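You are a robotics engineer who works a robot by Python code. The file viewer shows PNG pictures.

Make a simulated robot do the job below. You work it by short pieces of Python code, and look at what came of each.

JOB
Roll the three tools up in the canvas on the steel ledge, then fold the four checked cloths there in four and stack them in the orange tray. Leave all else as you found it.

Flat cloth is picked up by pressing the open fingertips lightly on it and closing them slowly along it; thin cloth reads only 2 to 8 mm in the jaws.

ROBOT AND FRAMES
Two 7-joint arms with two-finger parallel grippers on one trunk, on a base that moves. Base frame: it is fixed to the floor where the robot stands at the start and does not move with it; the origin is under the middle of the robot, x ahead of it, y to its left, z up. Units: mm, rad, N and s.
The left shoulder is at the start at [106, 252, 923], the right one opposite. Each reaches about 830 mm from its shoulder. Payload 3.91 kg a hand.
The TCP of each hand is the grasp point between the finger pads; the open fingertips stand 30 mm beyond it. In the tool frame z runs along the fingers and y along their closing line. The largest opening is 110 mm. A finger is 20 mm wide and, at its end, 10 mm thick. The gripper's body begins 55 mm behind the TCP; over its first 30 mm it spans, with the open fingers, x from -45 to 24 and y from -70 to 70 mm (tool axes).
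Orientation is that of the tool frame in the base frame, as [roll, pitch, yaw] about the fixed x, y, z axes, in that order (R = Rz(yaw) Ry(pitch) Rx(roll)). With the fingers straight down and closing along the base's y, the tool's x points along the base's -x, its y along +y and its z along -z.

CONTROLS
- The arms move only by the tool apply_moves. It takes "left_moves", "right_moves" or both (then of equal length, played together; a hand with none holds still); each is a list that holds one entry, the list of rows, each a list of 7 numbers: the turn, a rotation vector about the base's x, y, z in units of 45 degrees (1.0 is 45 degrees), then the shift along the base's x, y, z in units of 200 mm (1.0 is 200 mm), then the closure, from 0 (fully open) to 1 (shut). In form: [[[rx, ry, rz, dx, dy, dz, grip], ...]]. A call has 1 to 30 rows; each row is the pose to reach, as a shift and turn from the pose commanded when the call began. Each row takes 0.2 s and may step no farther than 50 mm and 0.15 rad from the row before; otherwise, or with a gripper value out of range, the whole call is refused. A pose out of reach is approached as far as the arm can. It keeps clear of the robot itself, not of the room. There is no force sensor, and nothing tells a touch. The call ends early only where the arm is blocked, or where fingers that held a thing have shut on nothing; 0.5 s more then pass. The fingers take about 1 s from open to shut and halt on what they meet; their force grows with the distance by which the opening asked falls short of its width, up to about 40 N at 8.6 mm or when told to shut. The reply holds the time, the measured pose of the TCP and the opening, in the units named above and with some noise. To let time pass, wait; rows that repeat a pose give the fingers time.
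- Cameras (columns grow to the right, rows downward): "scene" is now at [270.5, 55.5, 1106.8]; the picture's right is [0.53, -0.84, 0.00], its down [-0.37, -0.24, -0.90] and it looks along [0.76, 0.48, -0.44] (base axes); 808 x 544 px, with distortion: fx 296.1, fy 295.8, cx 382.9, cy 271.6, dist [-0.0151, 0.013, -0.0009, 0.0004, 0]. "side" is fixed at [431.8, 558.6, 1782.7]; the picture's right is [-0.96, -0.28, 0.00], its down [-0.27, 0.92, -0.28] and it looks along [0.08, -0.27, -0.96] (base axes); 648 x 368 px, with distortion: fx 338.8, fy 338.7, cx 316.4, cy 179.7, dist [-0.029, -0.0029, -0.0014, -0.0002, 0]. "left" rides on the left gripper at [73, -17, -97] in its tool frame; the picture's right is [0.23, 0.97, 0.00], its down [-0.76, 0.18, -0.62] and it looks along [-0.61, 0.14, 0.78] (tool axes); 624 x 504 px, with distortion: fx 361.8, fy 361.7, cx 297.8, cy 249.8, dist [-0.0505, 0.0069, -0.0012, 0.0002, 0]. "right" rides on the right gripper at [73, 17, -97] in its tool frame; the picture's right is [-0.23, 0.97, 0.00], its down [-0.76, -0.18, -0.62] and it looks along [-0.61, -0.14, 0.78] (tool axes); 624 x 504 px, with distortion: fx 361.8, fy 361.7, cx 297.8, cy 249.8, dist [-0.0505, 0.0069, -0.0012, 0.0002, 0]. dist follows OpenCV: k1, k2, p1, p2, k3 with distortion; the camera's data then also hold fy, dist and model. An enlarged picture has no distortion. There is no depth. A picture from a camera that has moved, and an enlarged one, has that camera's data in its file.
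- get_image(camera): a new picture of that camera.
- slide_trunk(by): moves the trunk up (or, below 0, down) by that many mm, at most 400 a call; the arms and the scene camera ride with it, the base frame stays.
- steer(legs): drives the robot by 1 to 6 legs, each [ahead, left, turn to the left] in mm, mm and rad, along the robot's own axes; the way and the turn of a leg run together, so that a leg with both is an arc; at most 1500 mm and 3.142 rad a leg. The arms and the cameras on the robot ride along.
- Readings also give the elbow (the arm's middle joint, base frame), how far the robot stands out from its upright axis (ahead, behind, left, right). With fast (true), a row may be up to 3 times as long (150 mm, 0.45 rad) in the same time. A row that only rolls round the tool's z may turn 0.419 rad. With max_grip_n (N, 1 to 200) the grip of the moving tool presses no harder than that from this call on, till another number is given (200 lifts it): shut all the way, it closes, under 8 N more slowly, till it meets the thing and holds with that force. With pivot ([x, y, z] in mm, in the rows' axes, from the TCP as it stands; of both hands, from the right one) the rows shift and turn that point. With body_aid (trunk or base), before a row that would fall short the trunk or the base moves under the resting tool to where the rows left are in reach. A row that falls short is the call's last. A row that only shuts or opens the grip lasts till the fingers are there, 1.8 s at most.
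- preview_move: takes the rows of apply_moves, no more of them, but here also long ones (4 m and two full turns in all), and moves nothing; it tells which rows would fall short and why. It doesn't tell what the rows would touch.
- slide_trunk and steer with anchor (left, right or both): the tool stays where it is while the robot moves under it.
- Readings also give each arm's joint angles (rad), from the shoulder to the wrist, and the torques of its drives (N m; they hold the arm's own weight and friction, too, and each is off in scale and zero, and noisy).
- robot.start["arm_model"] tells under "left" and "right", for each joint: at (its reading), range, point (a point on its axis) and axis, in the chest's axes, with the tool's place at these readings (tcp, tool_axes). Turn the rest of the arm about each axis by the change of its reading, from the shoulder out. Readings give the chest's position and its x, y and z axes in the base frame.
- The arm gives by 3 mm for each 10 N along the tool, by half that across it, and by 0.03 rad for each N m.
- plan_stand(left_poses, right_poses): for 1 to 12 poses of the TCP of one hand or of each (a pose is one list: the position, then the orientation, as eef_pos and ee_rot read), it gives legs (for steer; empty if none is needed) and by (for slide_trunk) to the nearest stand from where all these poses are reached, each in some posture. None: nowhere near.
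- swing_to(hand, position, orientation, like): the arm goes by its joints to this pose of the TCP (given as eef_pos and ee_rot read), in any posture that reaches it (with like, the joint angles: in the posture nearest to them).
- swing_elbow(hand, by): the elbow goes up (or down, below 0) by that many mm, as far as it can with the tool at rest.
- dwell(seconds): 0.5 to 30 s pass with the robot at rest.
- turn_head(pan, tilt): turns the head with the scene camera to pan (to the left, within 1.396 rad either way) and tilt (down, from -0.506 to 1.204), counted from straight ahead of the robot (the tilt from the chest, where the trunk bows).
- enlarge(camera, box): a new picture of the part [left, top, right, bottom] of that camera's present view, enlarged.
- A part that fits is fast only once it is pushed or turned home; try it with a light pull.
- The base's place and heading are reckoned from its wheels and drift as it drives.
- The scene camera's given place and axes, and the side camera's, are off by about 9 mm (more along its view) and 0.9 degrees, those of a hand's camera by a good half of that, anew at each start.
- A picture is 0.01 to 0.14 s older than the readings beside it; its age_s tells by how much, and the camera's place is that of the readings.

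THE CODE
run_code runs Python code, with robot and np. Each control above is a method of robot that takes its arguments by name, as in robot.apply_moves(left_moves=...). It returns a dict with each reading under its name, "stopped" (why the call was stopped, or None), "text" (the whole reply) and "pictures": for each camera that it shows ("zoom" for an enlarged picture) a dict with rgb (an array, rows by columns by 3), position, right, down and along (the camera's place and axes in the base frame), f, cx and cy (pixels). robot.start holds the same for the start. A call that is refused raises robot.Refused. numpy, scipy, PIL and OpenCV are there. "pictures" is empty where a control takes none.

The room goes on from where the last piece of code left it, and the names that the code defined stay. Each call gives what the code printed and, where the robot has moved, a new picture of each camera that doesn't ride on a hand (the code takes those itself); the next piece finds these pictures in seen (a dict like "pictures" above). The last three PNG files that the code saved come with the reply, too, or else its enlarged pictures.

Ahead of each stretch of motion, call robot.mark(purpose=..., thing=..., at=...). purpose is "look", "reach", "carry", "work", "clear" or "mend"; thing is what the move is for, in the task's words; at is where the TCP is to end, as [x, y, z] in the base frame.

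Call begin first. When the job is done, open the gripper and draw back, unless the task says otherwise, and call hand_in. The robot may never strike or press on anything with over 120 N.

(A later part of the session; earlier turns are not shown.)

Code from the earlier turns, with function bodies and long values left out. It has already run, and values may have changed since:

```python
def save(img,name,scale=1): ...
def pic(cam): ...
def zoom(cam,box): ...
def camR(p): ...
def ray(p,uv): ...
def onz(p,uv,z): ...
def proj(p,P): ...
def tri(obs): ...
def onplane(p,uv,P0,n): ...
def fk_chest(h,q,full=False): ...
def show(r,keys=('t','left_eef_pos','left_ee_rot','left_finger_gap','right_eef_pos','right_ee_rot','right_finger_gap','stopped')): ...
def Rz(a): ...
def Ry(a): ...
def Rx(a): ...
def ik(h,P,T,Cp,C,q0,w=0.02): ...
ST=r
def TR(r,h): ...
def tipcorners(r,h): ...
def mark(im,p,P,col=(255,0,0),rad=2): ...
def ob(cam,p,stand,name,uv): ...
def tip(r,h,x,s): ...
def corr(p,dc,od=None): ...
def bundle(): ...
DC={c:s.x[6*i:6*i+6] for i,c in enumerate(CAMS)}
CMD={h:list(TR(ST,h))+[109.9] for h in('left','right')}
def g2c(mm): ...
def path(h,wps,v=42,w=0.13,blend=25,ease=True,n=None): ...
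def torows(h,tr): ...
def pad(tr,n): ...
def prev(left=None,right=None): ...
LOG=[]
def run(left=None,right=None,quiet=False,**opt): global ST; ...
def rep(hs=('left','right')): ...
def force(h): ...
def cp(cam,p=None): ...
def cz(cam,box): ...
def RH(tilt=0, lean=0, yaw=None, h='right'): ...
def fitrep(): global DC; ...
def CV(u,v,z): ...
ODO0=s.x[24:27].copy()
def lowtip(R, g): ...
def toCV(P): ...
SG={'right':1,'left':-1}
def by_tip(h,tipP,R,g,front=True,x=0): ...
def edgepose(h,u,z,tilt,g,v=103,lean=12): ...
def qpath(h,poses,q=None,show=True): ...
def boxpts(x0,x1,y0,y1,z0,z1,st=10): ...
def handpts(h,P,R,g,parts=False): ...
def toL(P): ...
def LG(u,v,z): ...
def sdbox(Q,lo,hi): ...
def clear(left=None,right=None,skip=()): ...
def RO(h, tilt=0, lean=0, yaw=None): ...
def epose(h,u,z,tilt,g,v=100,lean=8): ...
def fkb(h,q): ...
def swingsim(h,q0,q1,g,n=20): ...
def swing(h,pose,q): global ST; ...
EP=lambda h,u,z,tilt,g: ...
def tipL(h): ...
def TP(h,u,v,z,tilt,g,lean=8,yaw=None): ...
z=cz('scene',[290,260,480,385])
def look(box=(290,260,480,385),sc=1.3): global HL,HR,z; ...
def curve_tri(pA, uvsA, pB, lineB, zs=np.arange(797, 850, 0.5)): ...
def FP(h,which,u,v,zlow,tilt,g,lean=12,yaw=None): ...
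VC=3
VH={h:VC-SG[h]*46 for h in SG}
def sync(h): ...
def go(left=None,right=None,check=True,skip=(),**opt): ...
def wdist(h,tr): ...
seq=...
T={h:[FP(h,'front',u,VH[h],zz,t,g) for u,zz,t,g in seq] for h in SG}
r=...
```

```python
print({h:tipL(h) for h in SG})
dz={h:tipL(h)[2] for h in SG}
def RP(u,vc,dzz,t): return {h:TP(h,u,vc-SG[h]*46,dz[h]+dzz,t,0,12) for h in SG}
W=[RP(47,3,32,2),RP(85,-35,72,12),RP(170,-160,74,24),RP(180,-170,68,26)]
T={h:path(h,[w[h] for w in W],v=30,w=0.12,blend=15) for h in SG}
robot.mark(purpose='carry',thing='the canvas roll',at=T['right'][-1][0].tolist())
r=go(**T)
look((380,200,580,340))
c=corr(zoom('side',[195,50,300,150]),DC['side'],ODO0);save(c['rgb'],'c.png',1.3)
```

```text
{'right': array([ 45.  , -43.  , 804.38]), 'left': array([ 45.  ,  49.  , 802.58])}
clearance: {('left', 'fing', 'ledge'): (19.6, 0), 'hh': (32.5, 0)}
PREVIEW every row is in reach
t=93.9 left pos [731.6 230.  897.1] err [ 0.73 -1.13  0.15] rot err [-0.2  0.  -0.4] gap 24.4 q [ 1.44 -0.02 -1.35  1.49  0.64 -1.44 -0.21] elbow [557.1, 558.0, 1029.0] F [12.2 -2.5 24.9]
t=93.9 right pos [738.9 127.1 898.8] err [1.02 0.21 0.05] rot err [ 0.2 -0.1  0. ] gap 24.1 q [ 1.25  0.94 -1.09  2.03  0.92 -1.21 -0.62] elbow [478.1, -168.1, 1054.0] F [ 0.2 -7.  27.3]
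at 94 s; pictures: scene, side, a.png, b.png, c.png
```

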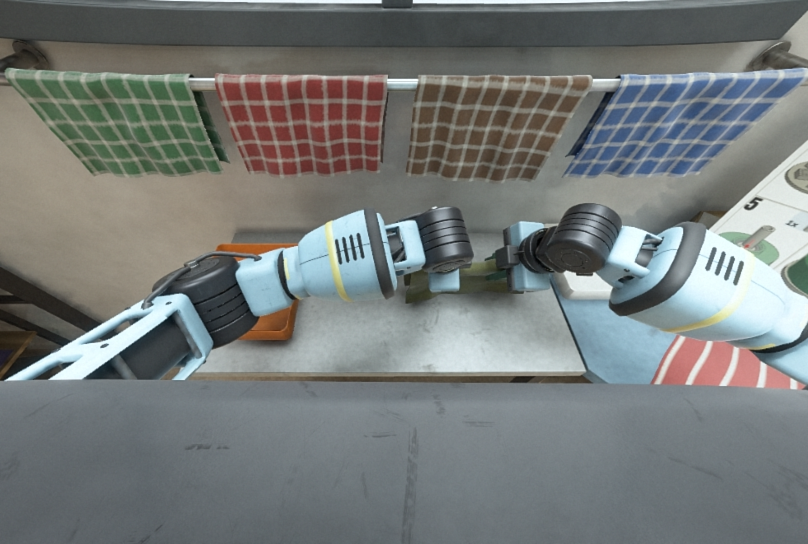

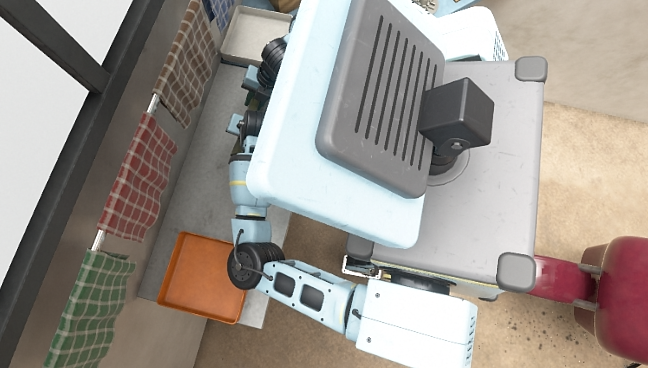

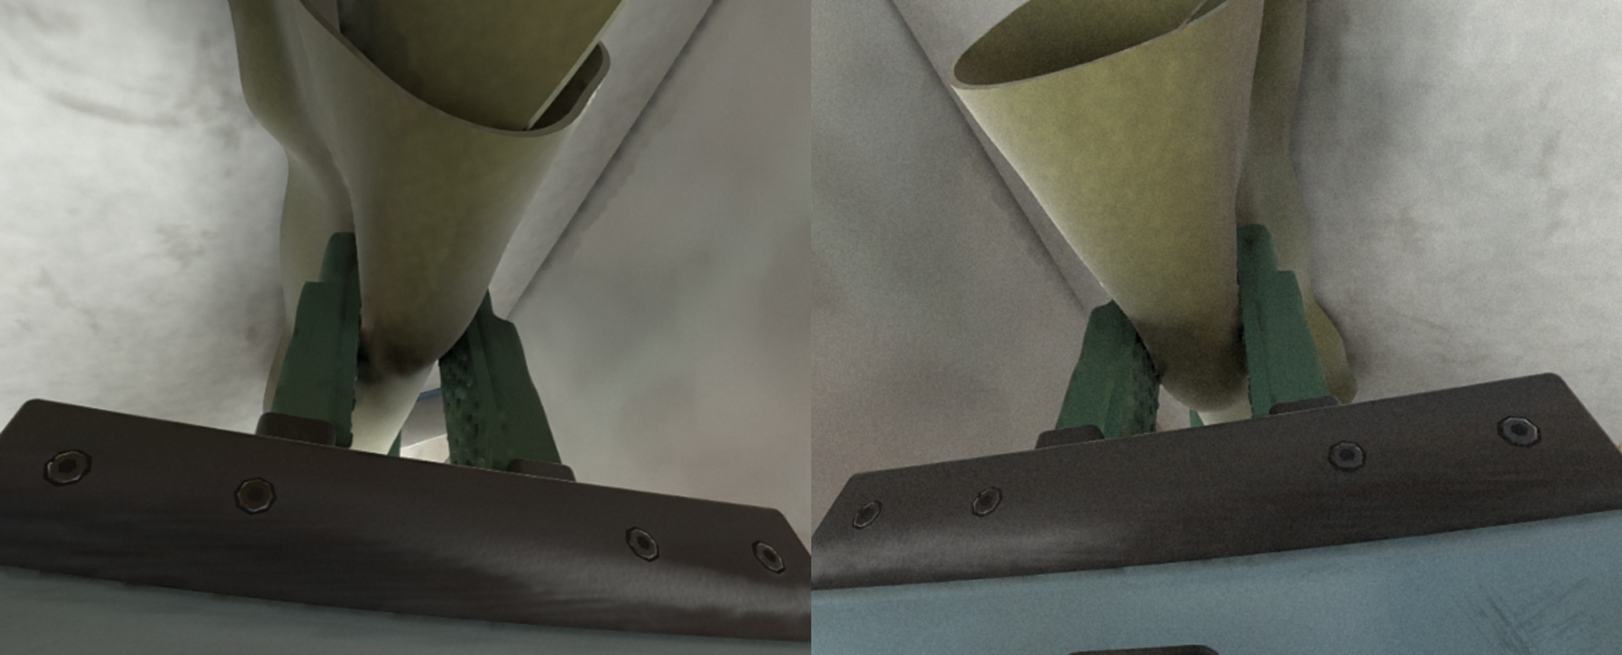

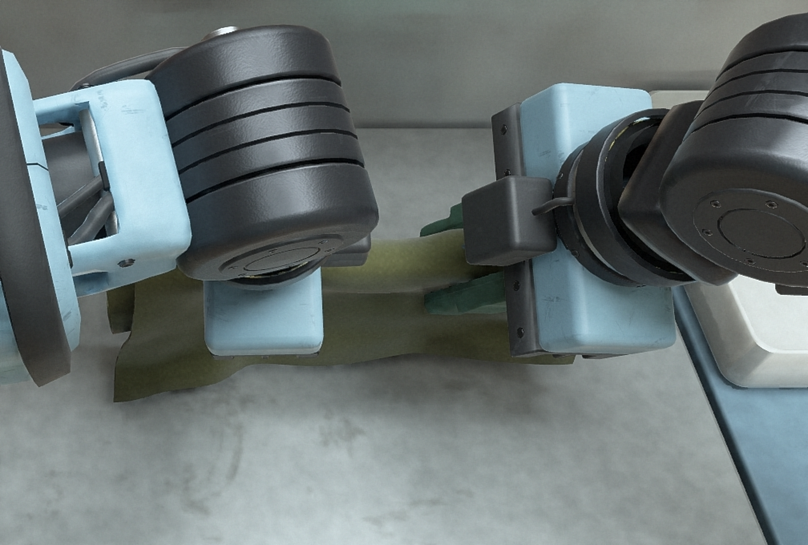

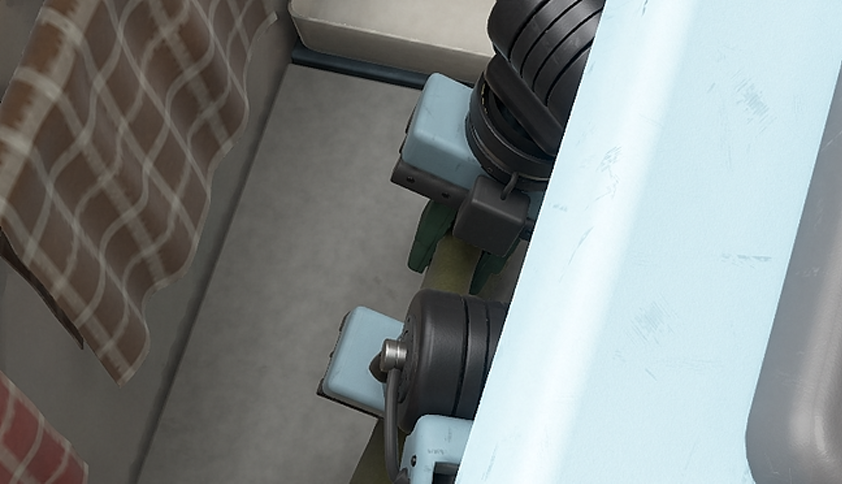

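```python
x,e=tri([(z,(114,402)),(HR,((1352-811.2)/1.3,400/1.3))]);print('left corner',toL(x),e)
eL=np.array([(232,0),(245,100),(287,152),(280,230),(284,310),(265,405)])/1.3
eR=(np.array([(1306,0),(1300,90),(1291,150),(1306,210),(1308,300),(1340,335),(1356,385)])-[811.2,0])/1.3
es=[(150,395),(205,385),(260,363),(330,365),(400,354),(470,355),(520,361)]
print(curve_tri(z,es,HL,eL,np.arange(797,870,.5)));print(curve_tri(z,es,HR,eR,np.arange(797,870,.5)))
print({h:tipL(h) for h in SG})
```

```text
left corner [[141.12 -47.69 811.9 ]] [2.877474079800743, 2.877474079800983]
[[ 139.75  -67.41  816.     25.87]
 [ 145.36  -97.61  817.      0.27]
 [ 159.69 -129.42  816.5     0.24]
 [ 162.69 -170.07  809.5     0.32]
 [ 161.83 -205.71  822.      0.27]
 [ 155.31 -239.86  831.      0.13]
 [ 157.43 -270.76  821.5     0.22]]
[[ 149.84  -69.62  799.      0.24]
 [ 153.22 -100.04  804.      0.32]
 [ 160.64 -129.79  815.      0.11]
 [ 170.55 -174.04  797.      0.32]
 [ 166.97 -208.85  814.      0.21]
 [ 162.04 -244.74  820.5     0.31]
 [ 158.06 -271.28  820.5     0.24]]
{'right': array([ 180.  , -216.  ,  872.38]), 'left': array([ 180.  , -124.  ,  870.58])}
at 94 s; pictures: none, as the robot has not moved
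```

```python
W=[RP(198,-170,62,44),RP(192,-170,50,48),RP(165,-170,40,42),RP(140,-170,28,28),RP(122,-170,17,12),RP(117,-170,9,3)]
T={h:path(h,[w[h] for w in W],v=16,w=0.11,blend=4) for h in SG}
print(len(T['left']))
robot.mark(purpose='work',thing='the canvas roll',at=T['right'][-1][0].tolist())
r=go(**T)
look((380,240,580,380))
```

```text
13
clearance: {('right', 'fing', 'ledge'): (13.8, 12), ('left', 'fing', 'ledge'): (12.0, 12), 'hh': (32.5, 6)}
PREVIEW every row is in reach
t=97.5 left pos [678.7 226.9 842.5] err [-0.61 -0.76  1.62] rot err [-0.5  0.1 -0.4] gap 24.4 q [ 1.33 -0.05 -1.27  1.36  0.91 -1.49 -0.3 ] elbow [537.9, 547.0, 1001.9] F [15.8 -4.4 18.4]
t=97.5 right pos [686.7 124.1 843.2] err [0.37 0.68 0.52] rot err [ 0.2  0.2 -0.1] gap 23.8 q [ 1.23  0.89 -1.14  1.9   1.21 -1.37 -0.68] elbow [484.9, -154.8, 1043.0] F [ 0.4 -6.8 29.9]
at 98 s; pictures: scene, side, a.png, b.png
```

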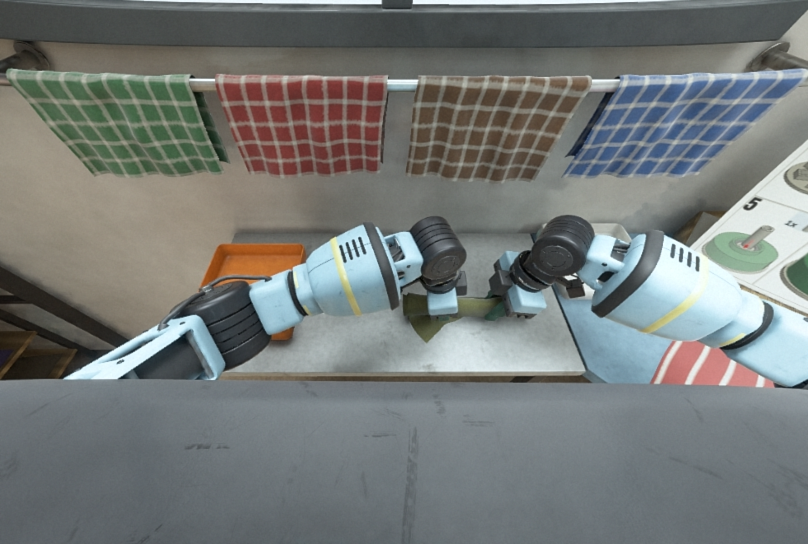

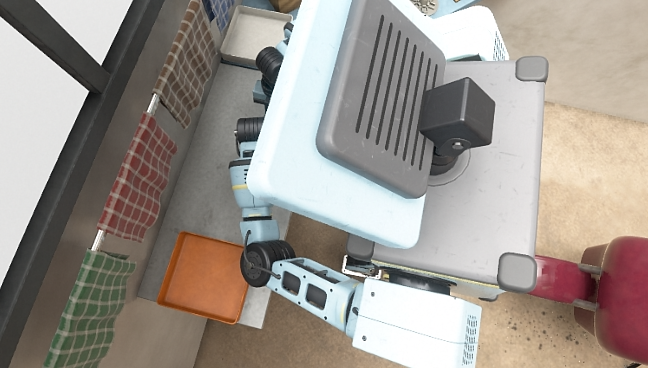

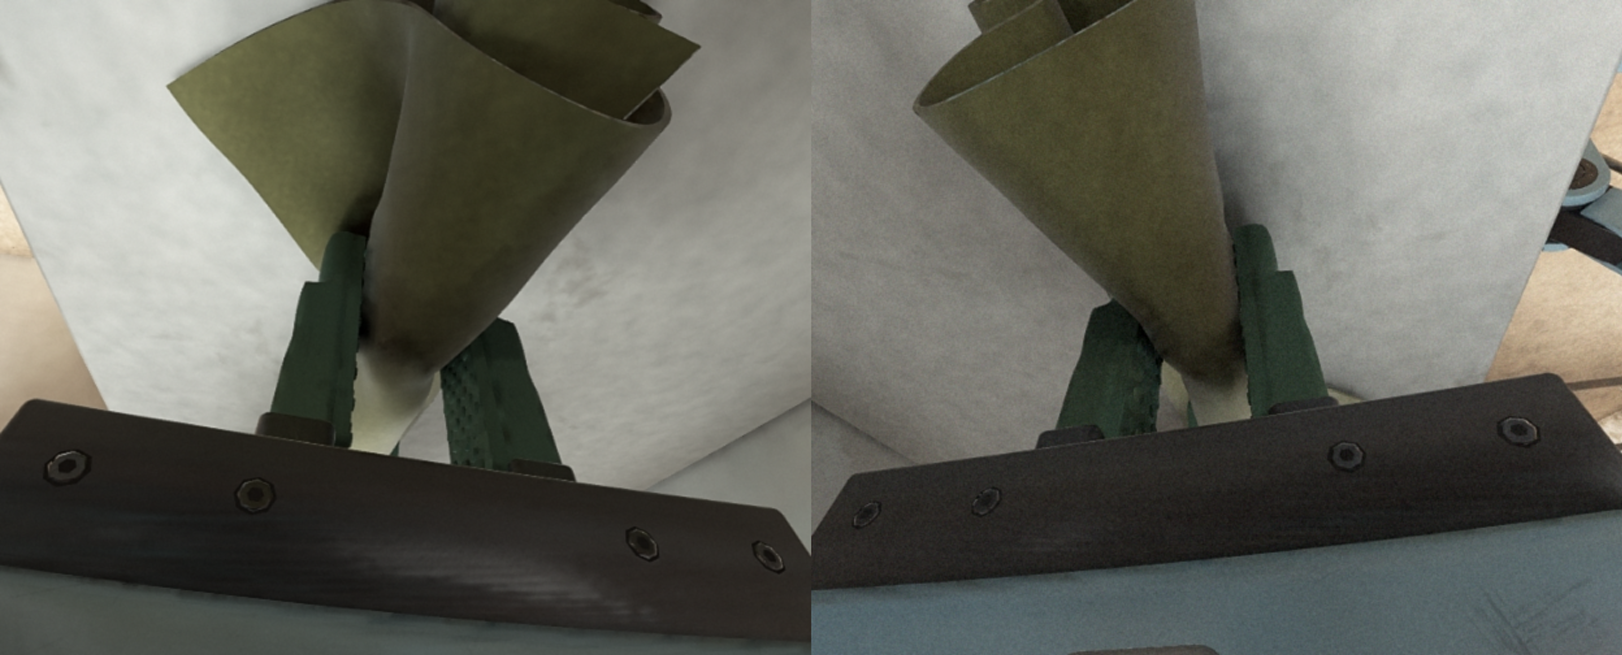

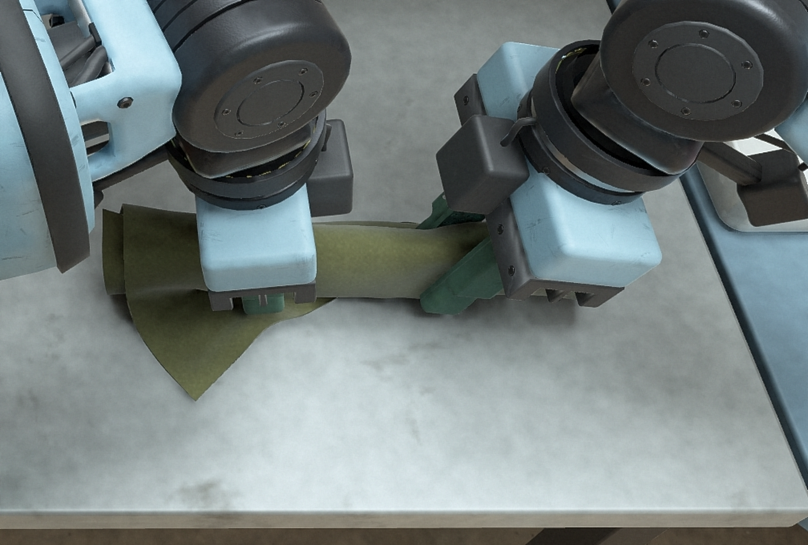

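```python
W=[RP(130,-168,50,14),RP(175,-160,88,42),RP(205,-155,88,60)]
T={h:path(h,[w[h] for w in W],v=26,w=0.13,blend=10) for h in SG}
robot.mark(purpose='mend',thing='the canvas roll',at=T['right'][-1][0].tolist())
r=go(**T)
look((360,200,560,340))
c=corr(zoom('side',[175,80,280,200]),DC['side'],ODO0);save(c['rgb'],'c.png',1.6)
```

```text
clearance: {'hh': (32.5, 7)}
PREVIEW every row is in reach
t=99.9 left pos [742.5 246.6 905.8] err [ 0.22 -0.33  0.55] rot err [-0.2 -0.1  0.1] gap 24.1 q [ 1.42  0.05 -1.6   1.66 -0.01 -1.41  0.04] elbow [549.9, 582.0, 1017.0] F [ 6.1 -3.2 23.1]
t=99.9 right pos [749.7 143.  907. ] err [ 0.4   0.31 -0.05] rot err [-0.1  0.3  0.1] gap 24.1 q [ 0.98  0.95 -1.07  2.16  0.06 -0.93 -0.33] elbow [435.9, -173.0, 1015.9] F [-0.6 -6.5 25.6]
at 100 s; pictures: scene, side, a.png, b.png, c.png
```

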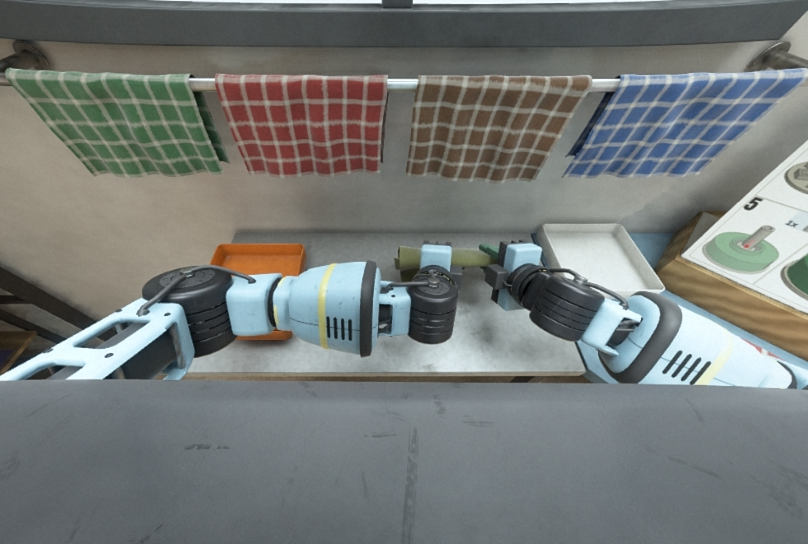

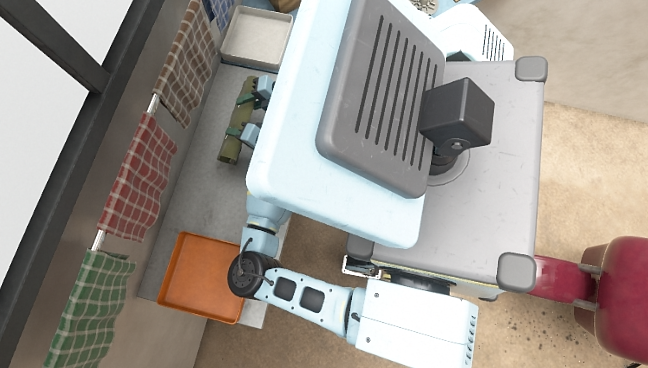

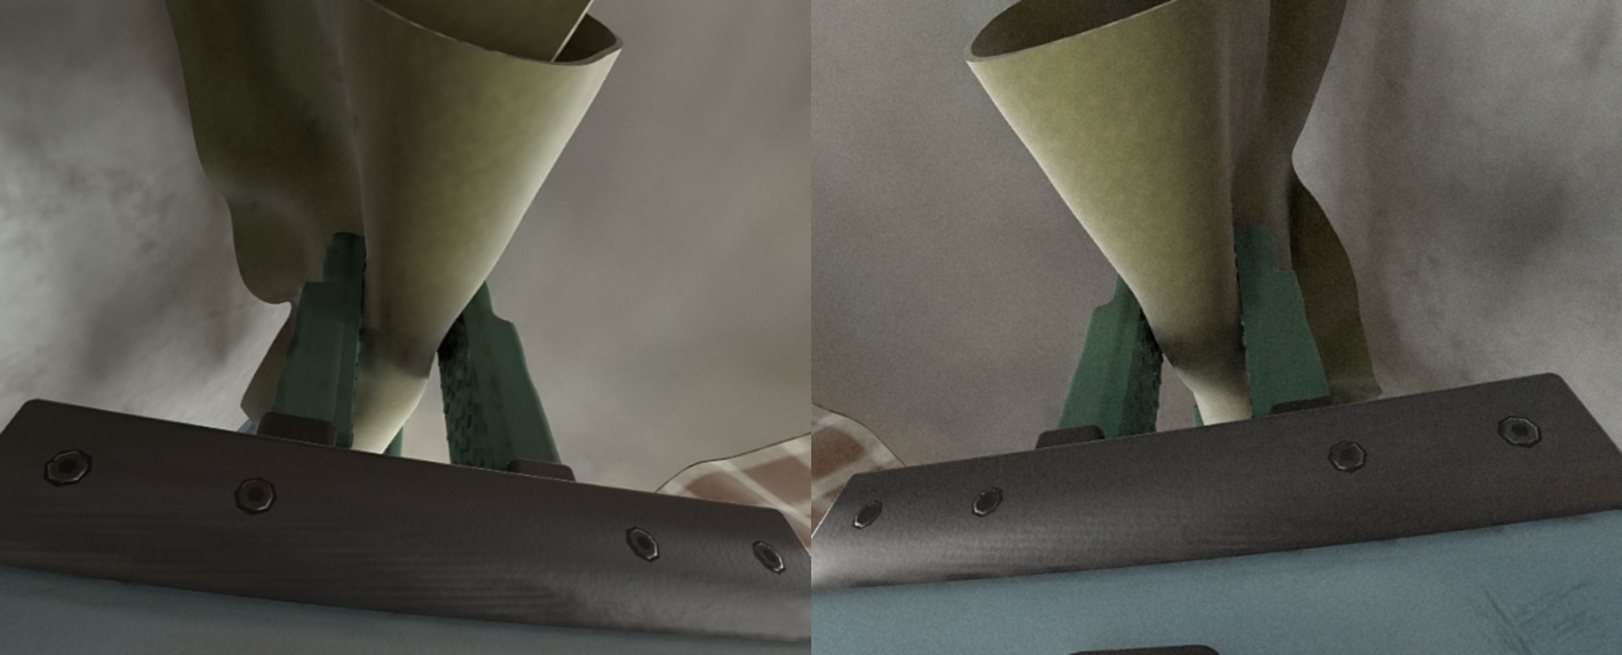

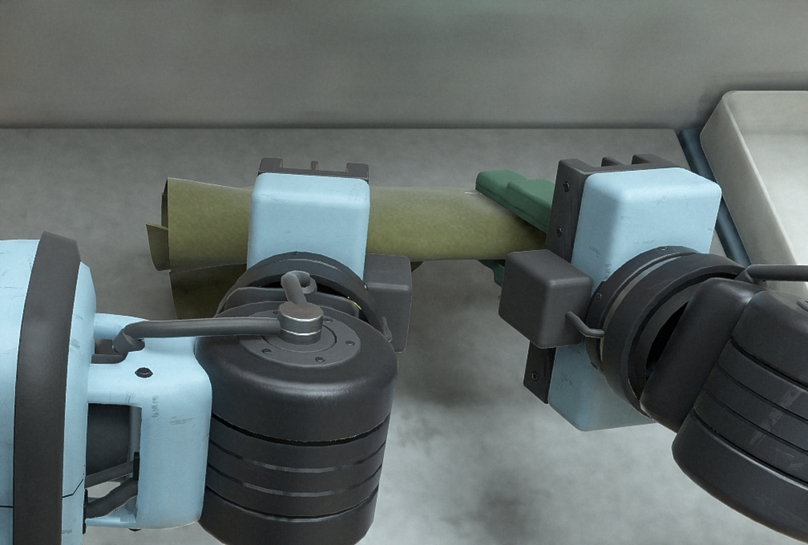

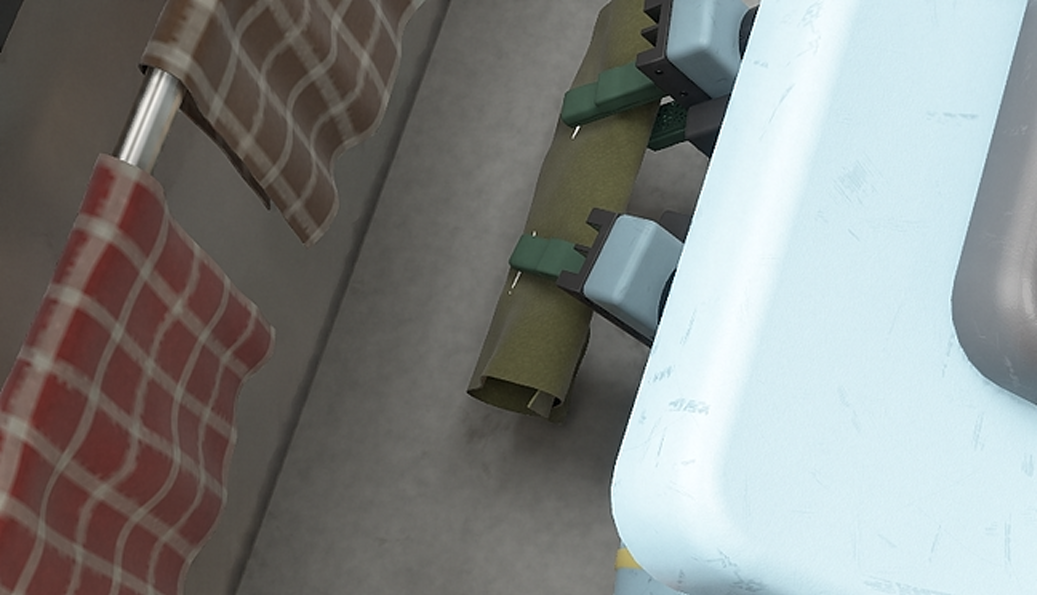

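```python
x,e=tri([(c,(565/1.6,420/1.6)),(HR,((1381-811.2)/1.3,393/1.3))]);print('left corner',toL(x),e)
W=[RP(197,-156,68,62),RP(168,-163,52,58),RP(138,-170,38,46),RP(114,-174,22,24),RP(104,-175,12,8),RP(103,-175,8,3)]
T={h:path(h,[w[h] for w in W],v=17,w=0.12,blend=4) for h in SG}
print(len(T['left']))
robot.mark(purpose='work',thing='the canvas roll',at=T['right'][-1][0].tolist())
r=go(**T)
look((380,240,580,380))
```

```text
left corner [[194.23 -45.85 810.25]] [0.929496830899944, 0.9294968309000122]
13
clearance: {('right', 'fing', 'ledge'): (12.8, 12), ('left', 'fing', 'ledge'): (11.0, 12), 'hh': (32.5, 2)}
PREVIEW every row is in reach
t=103.5 left pos [664.9 221.1 845.1] err [-0.78 -0.63  5.22] rot err [-0.5 -0.1 -0.4] gap 24.1 q [ 1.31 -0.06 -1.27  1.41  0.89 -1.52 -0.26] elbow [535.1, 544.9, 995.9] F [11.9 -4.5 13.6]
t=103.5 right pos [673.4 118.4 842.8] err [0.71 0.91 1.12] rot err [ 0.1  0.3 -0.1] gap 24.1 q [ 1.22  0.92 -1.14  1.95  1.21 -1.36 -0.66] elbow [476.0, -163.9, 1045.1] F [-2.9 -6.1 30.2]
at 103 s; pictures: scene, side, a.png, b.png
```

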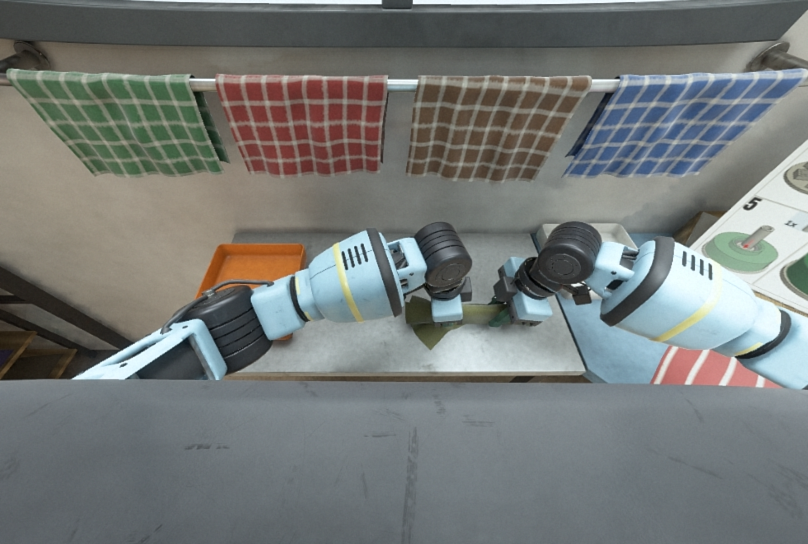

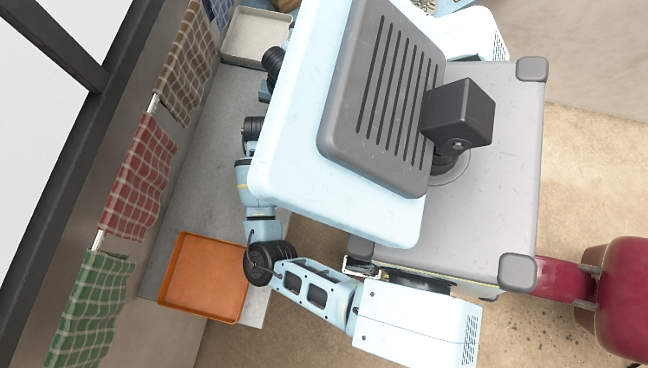

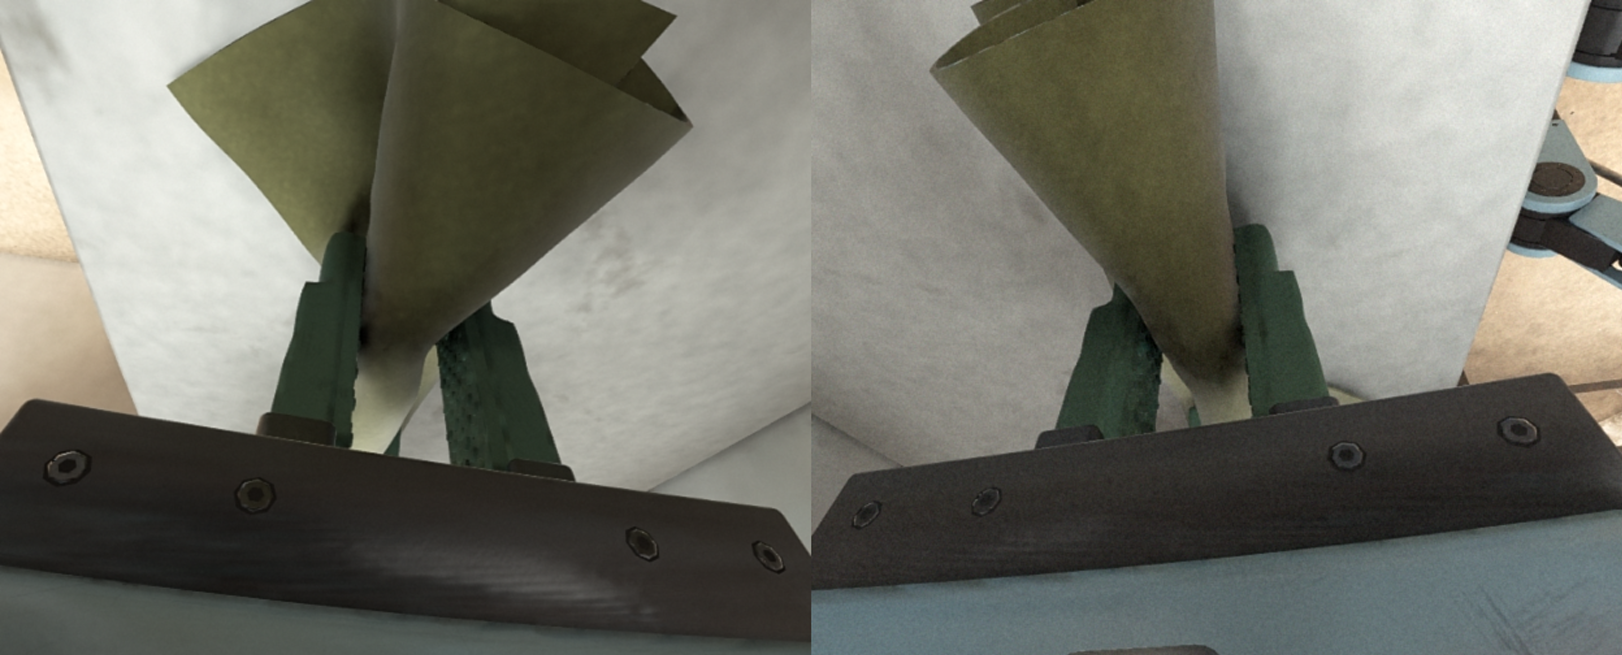

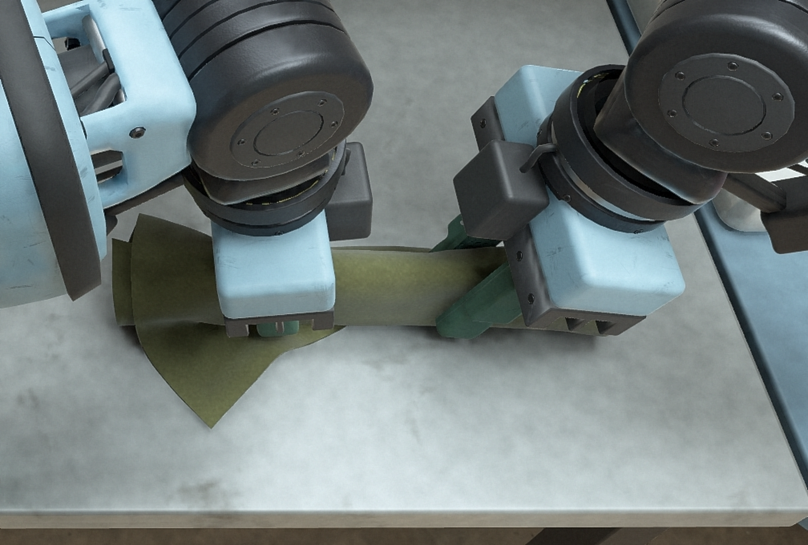

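```python
h='left'
tr=[TP(h,103,-129,dz[h]+12,3,45,12),TP(h,106,-127,dz[h]+13,3,70,12),TP(h,110,-112,dz[h]+13,3,84,12),TP(h,113,-90,dz[h]+13,3,88,12),TP(h,114,-74,dz[h]+12,3,88,12),TP(h,114,-71,dz[h]+11,3,88,12)]
robot.mark(purpose='mend',thing='the canvas roll',at=tr[-1][0].tolist())
r=go(left=tr,max_grip_n=200);rep(['right'])
look((360,240,560,380))
c=corr(zoom('side',[195,100,290,200]),DC['side'],ODO0);save(c['rgb'],'c.png',1.6)
```

```text
clearance: {('left', 'fing', 'ledge'): (11.7, 5), 'hh': (32.5, 0)}
PREVIEW every row is in reach
t=105.1 left pos [673.2 279.8 842.9] err [ 0.44 -0.53  0.02] rot err [-0.1  0.  -0. ] gap 88.2 q [ 1.31  0.1  -1.25  1.54  0.93 -1.53 -0.29] elbow [534.0, 598.1, 992.0] F [ 9.8 -0.7 23. ]
t=105.1 right pos [672.8 118.7 842.5] err [0.11 1.21 0.82] rot err [0.2 0.3 0.1] gap 24.1 q [ 1.22  0.92 -1.14  1.95  1.21 -1.36 -0.66] elbow [476.0, -164.1, 1043.9] F [ 1.9 -7.7 29.3]
at 105 s; pictures: scene, side, a.png, b.png, c.png
```

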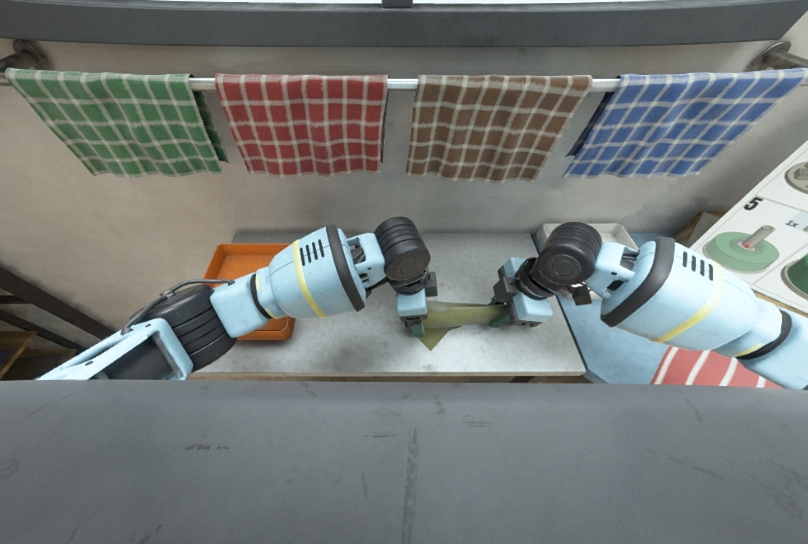

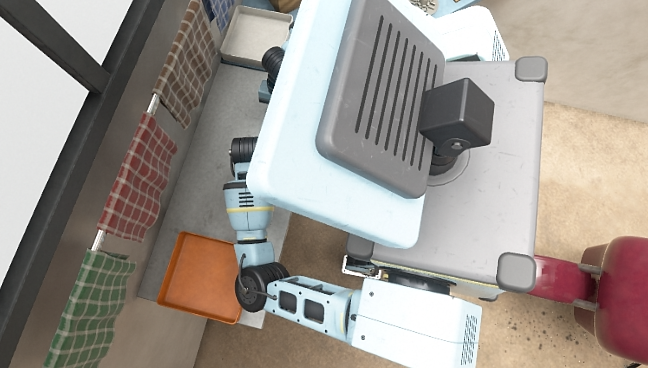

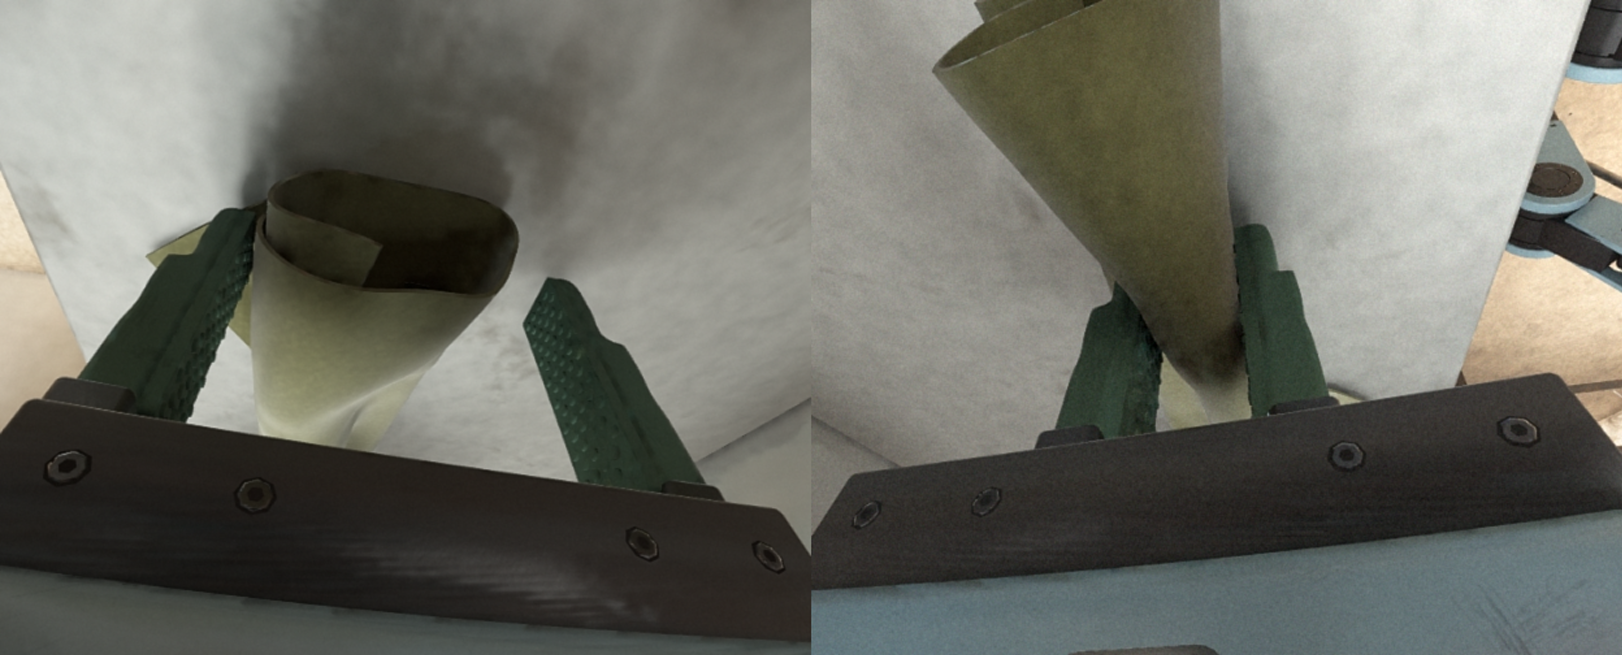

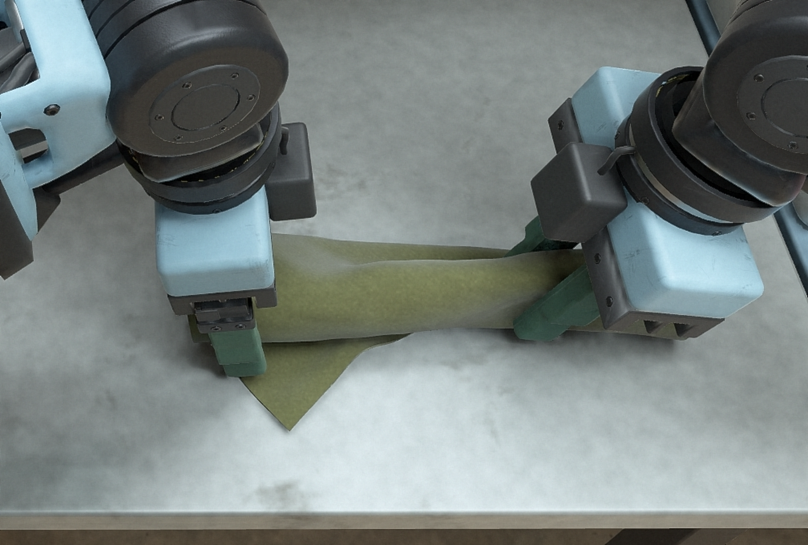

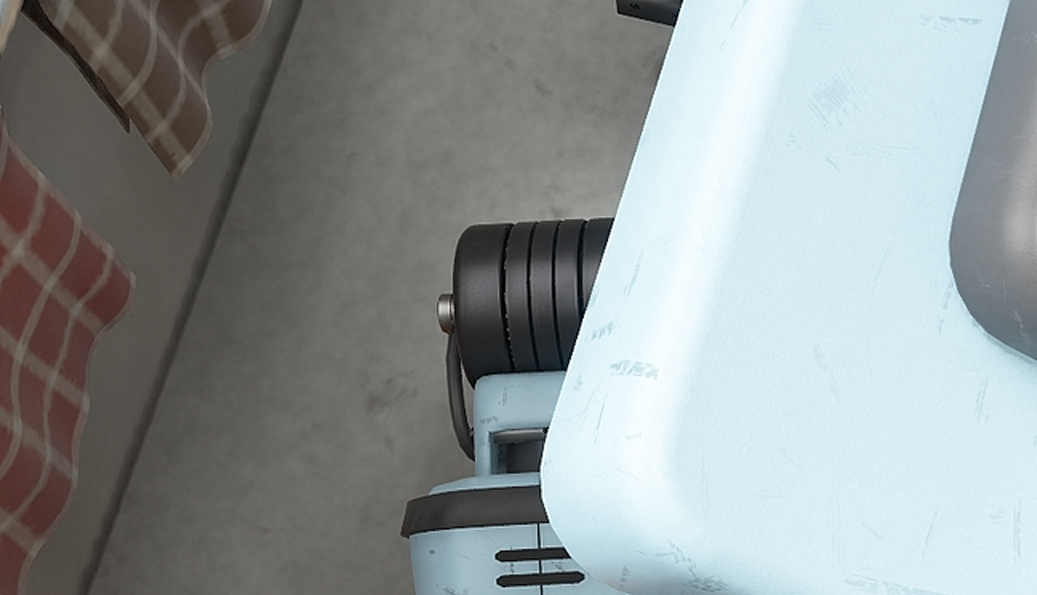

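```python
h='left'
tr=[TP(h,u,-70,dz[h]+zz,3,g,12) for u,zz,g in[(112,8,72),(110,8,52),(108,9,34),(106,9,18),(105,9,0)]]
r=go(left=tr+[tr[-1]]*2)
def RP2(u,vc,dzz,t): return {'right':TP('right',u,vc-46,dz['right']+dzz,t,0,12),'left':TP('left',u+2,vc+105,dz['left']+dzz+1,t,0,12)}
W=[RP2(115,-173,50,14),RP2(170,-165,88,45),RP2(208,-160,86,66)]
T={h:path(h,[w[h] for w in W],v=26,w=0.13,blend=10) for h in SG}
robot.mark(purpose='mend',thing='the canvas roll',at=T['right'][-1][0].tolist())
r=go(**T)
look((360,200,560,340))
c=corr(zoom('side',[175,80,280,200]),DC['side'],ODO0);save(c['rgb'],'c.png',1.6)
```

```text
clearance: {('left', 'fing', 'ledge'): (9.1, 0), 'hh': (91.5, 4)}
PREVIEW every row is in reach
t=106.6 left pos [663.8 279.8 841. ] err [ 0.09 -0.93  0.12] rot err [-0.3  0.  -0. ] gap 5.5 q [ 1.29  0.11 -1.26  1.58  0.92 -1.53 -0.26] elbow [531.0, 601.0, 989.1] F [11.1 -0.1 21.9]
clearance: {'hh': (91.5, 4)}
PREVIEW every row is in reach
t=109.3 left pos [742.4 300.1 902. ] err [ 0.15 -0.95  0.49] rot err [-0.1  0.1 -0.2] gap 4.1 q [ 1.36  0.21 -1.6   1.79 -0.18 -1.38  0.03] elbow [534.1, 635.0, 1001.0] F [ 6.2 -0.6 21.9]
t=109.3 right pos [751.4 138.5 901.9] err [ 0.17  0.69 -0.41] rot err [-0.1  0.4 -0.1] gap 24.1 q [ 0.91  0.95 -1.06  2.14 -0.14 -0.87 -0.24] elbow [425.0, -174.1, 1008.0] F [ -5.  -10.9  27.3]
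at 110 s; pictures: scene, side, a.png, b.png, c.png
```

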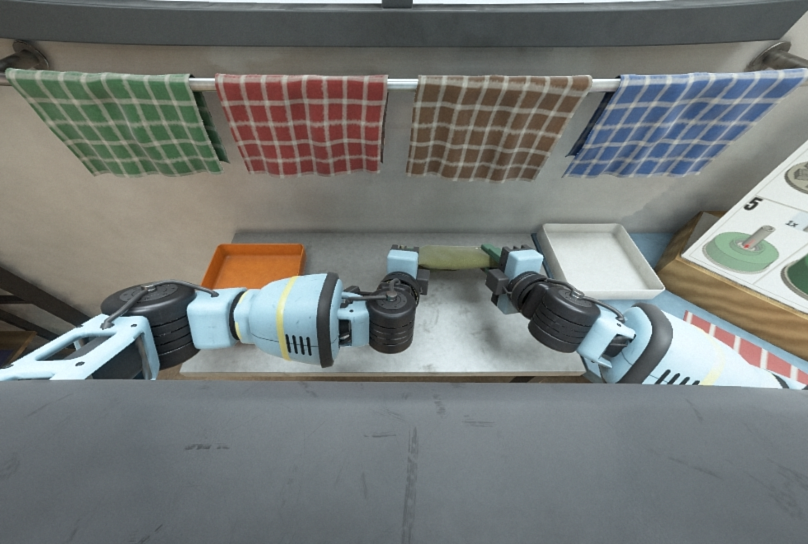

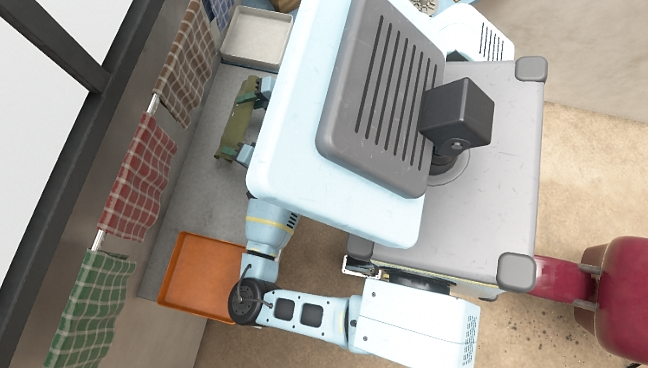

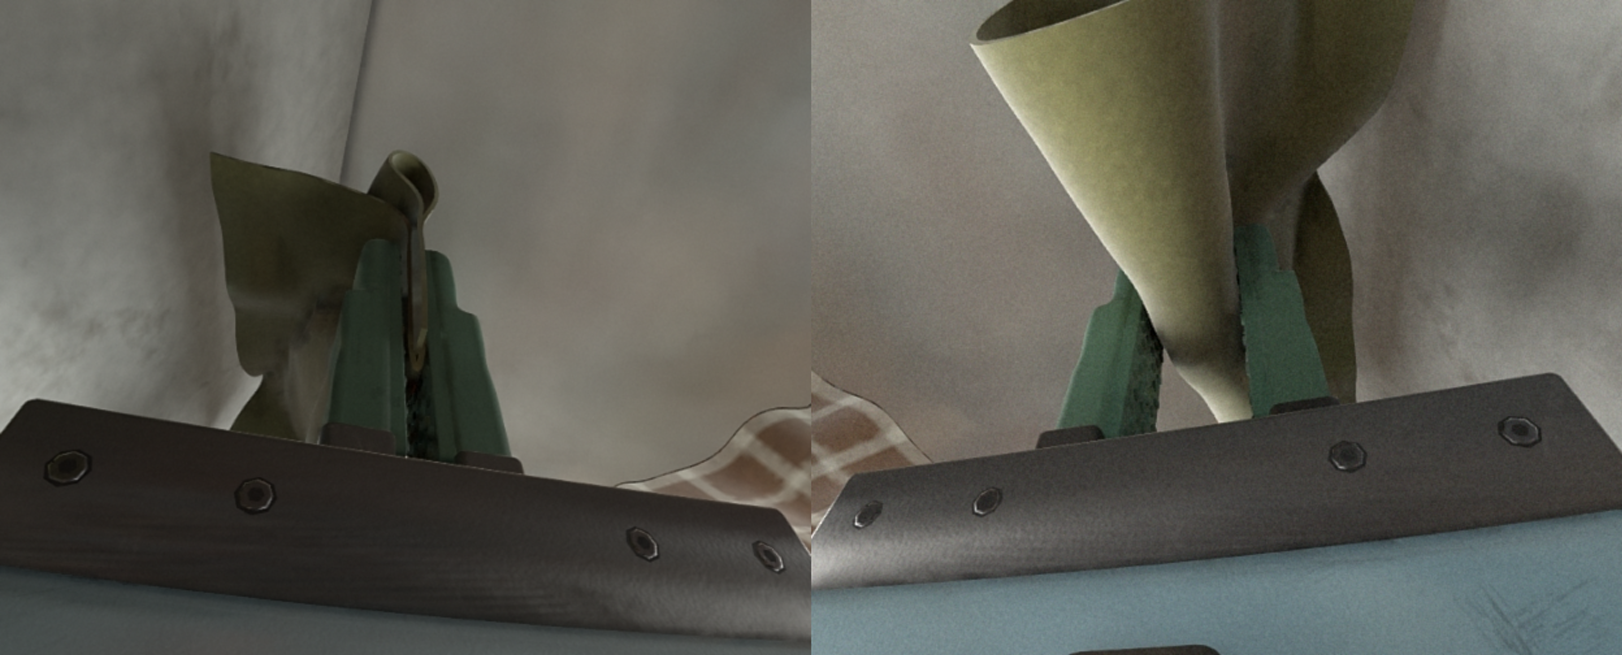

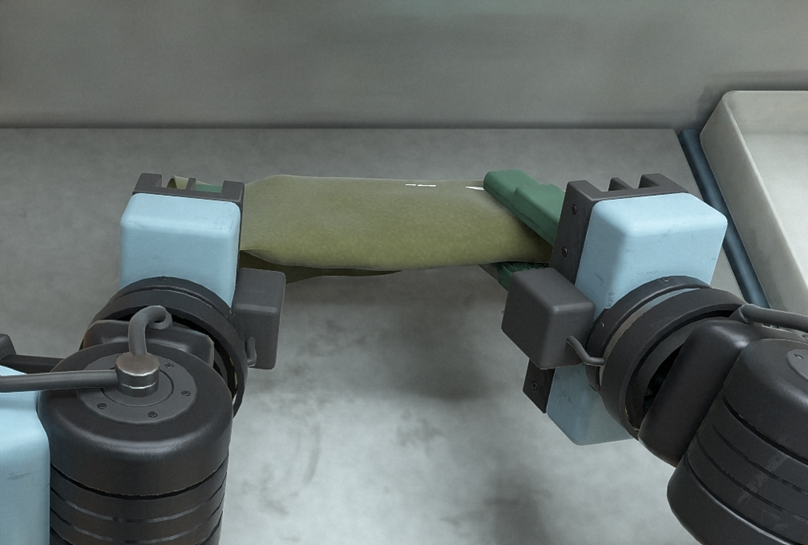

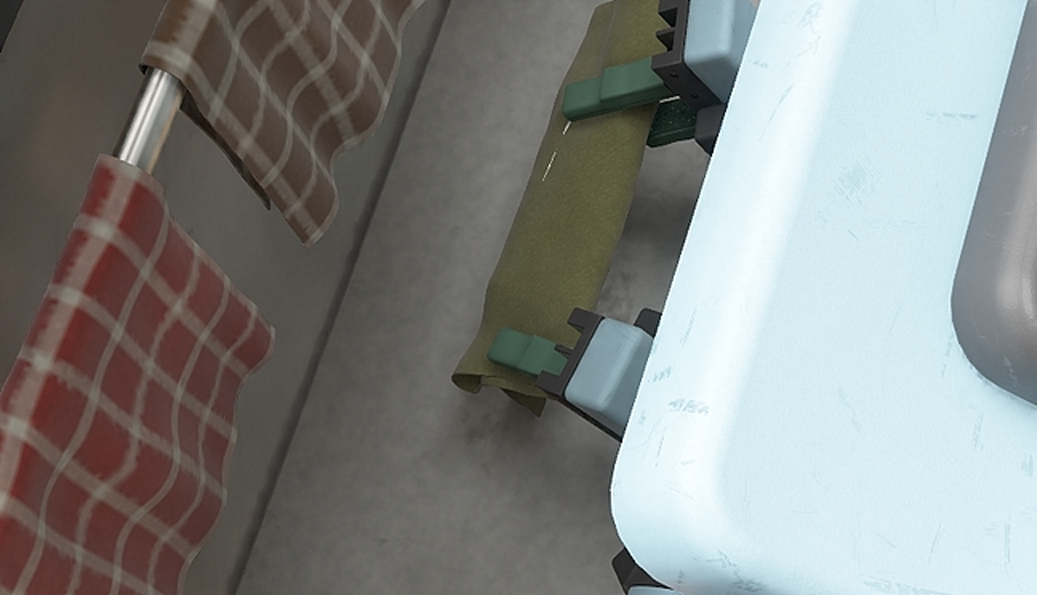

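```python
x,e=tri([(c,(541/1.6,416/1.6)),(HL,(211/1.3,152/1.3))]);print('left corner',toL(x),e)
W=[RP2(203,-161,66,68),RP2(178,-166,52,68),RP2(150,-171,40,64)]
T={h:path(h,[w[h] for w in W],v=20,w=0.12,blend=4) for h in SG}
robot.mark(purpose='work',thing='the canvas roll',at=T['right'][-1][0].tolist())
r=go(**T)
look((360,220,560,360))
c=corr(zoom('side',[175,80,280,200]),DC['side'],ODO0);save(c['rgb'],'c.png',1.6)
```

```text
left corner [[202.68 -41.16 825.66]] [0.7477059973362036, 0.7477059973362518]
clearance: {'hh': (91.5, 4)}
PREVIEW every row is in reach
t=111.7 left pos [685.8 285.1 856.8] err [ 0.25 -1.11  0.36] rot err [ 0.   0.1 -0.3] gap 4.1 q [ 1.25  0.18 -1.67  1.81 -0.28 -1.46  0.08] elbow [511.9, 620.9, 967.9] F [ 5.4  0.4 21.7]
t=111.7 right pos [694.9 123.8 856.7] err [ 0.36  0.83 -0.54] rot err [-0.2  0.2  0.3] gap 24.1 q [ 0.73  1.02 -1.07  2.2  -0.33 -0.84 -0.11] elbow [384.9, -191.0, 1006.0] F [ -5.5 -12.1  27.2]
at 112 s; pictures: scene, side, a.png, b.png, c.png
```

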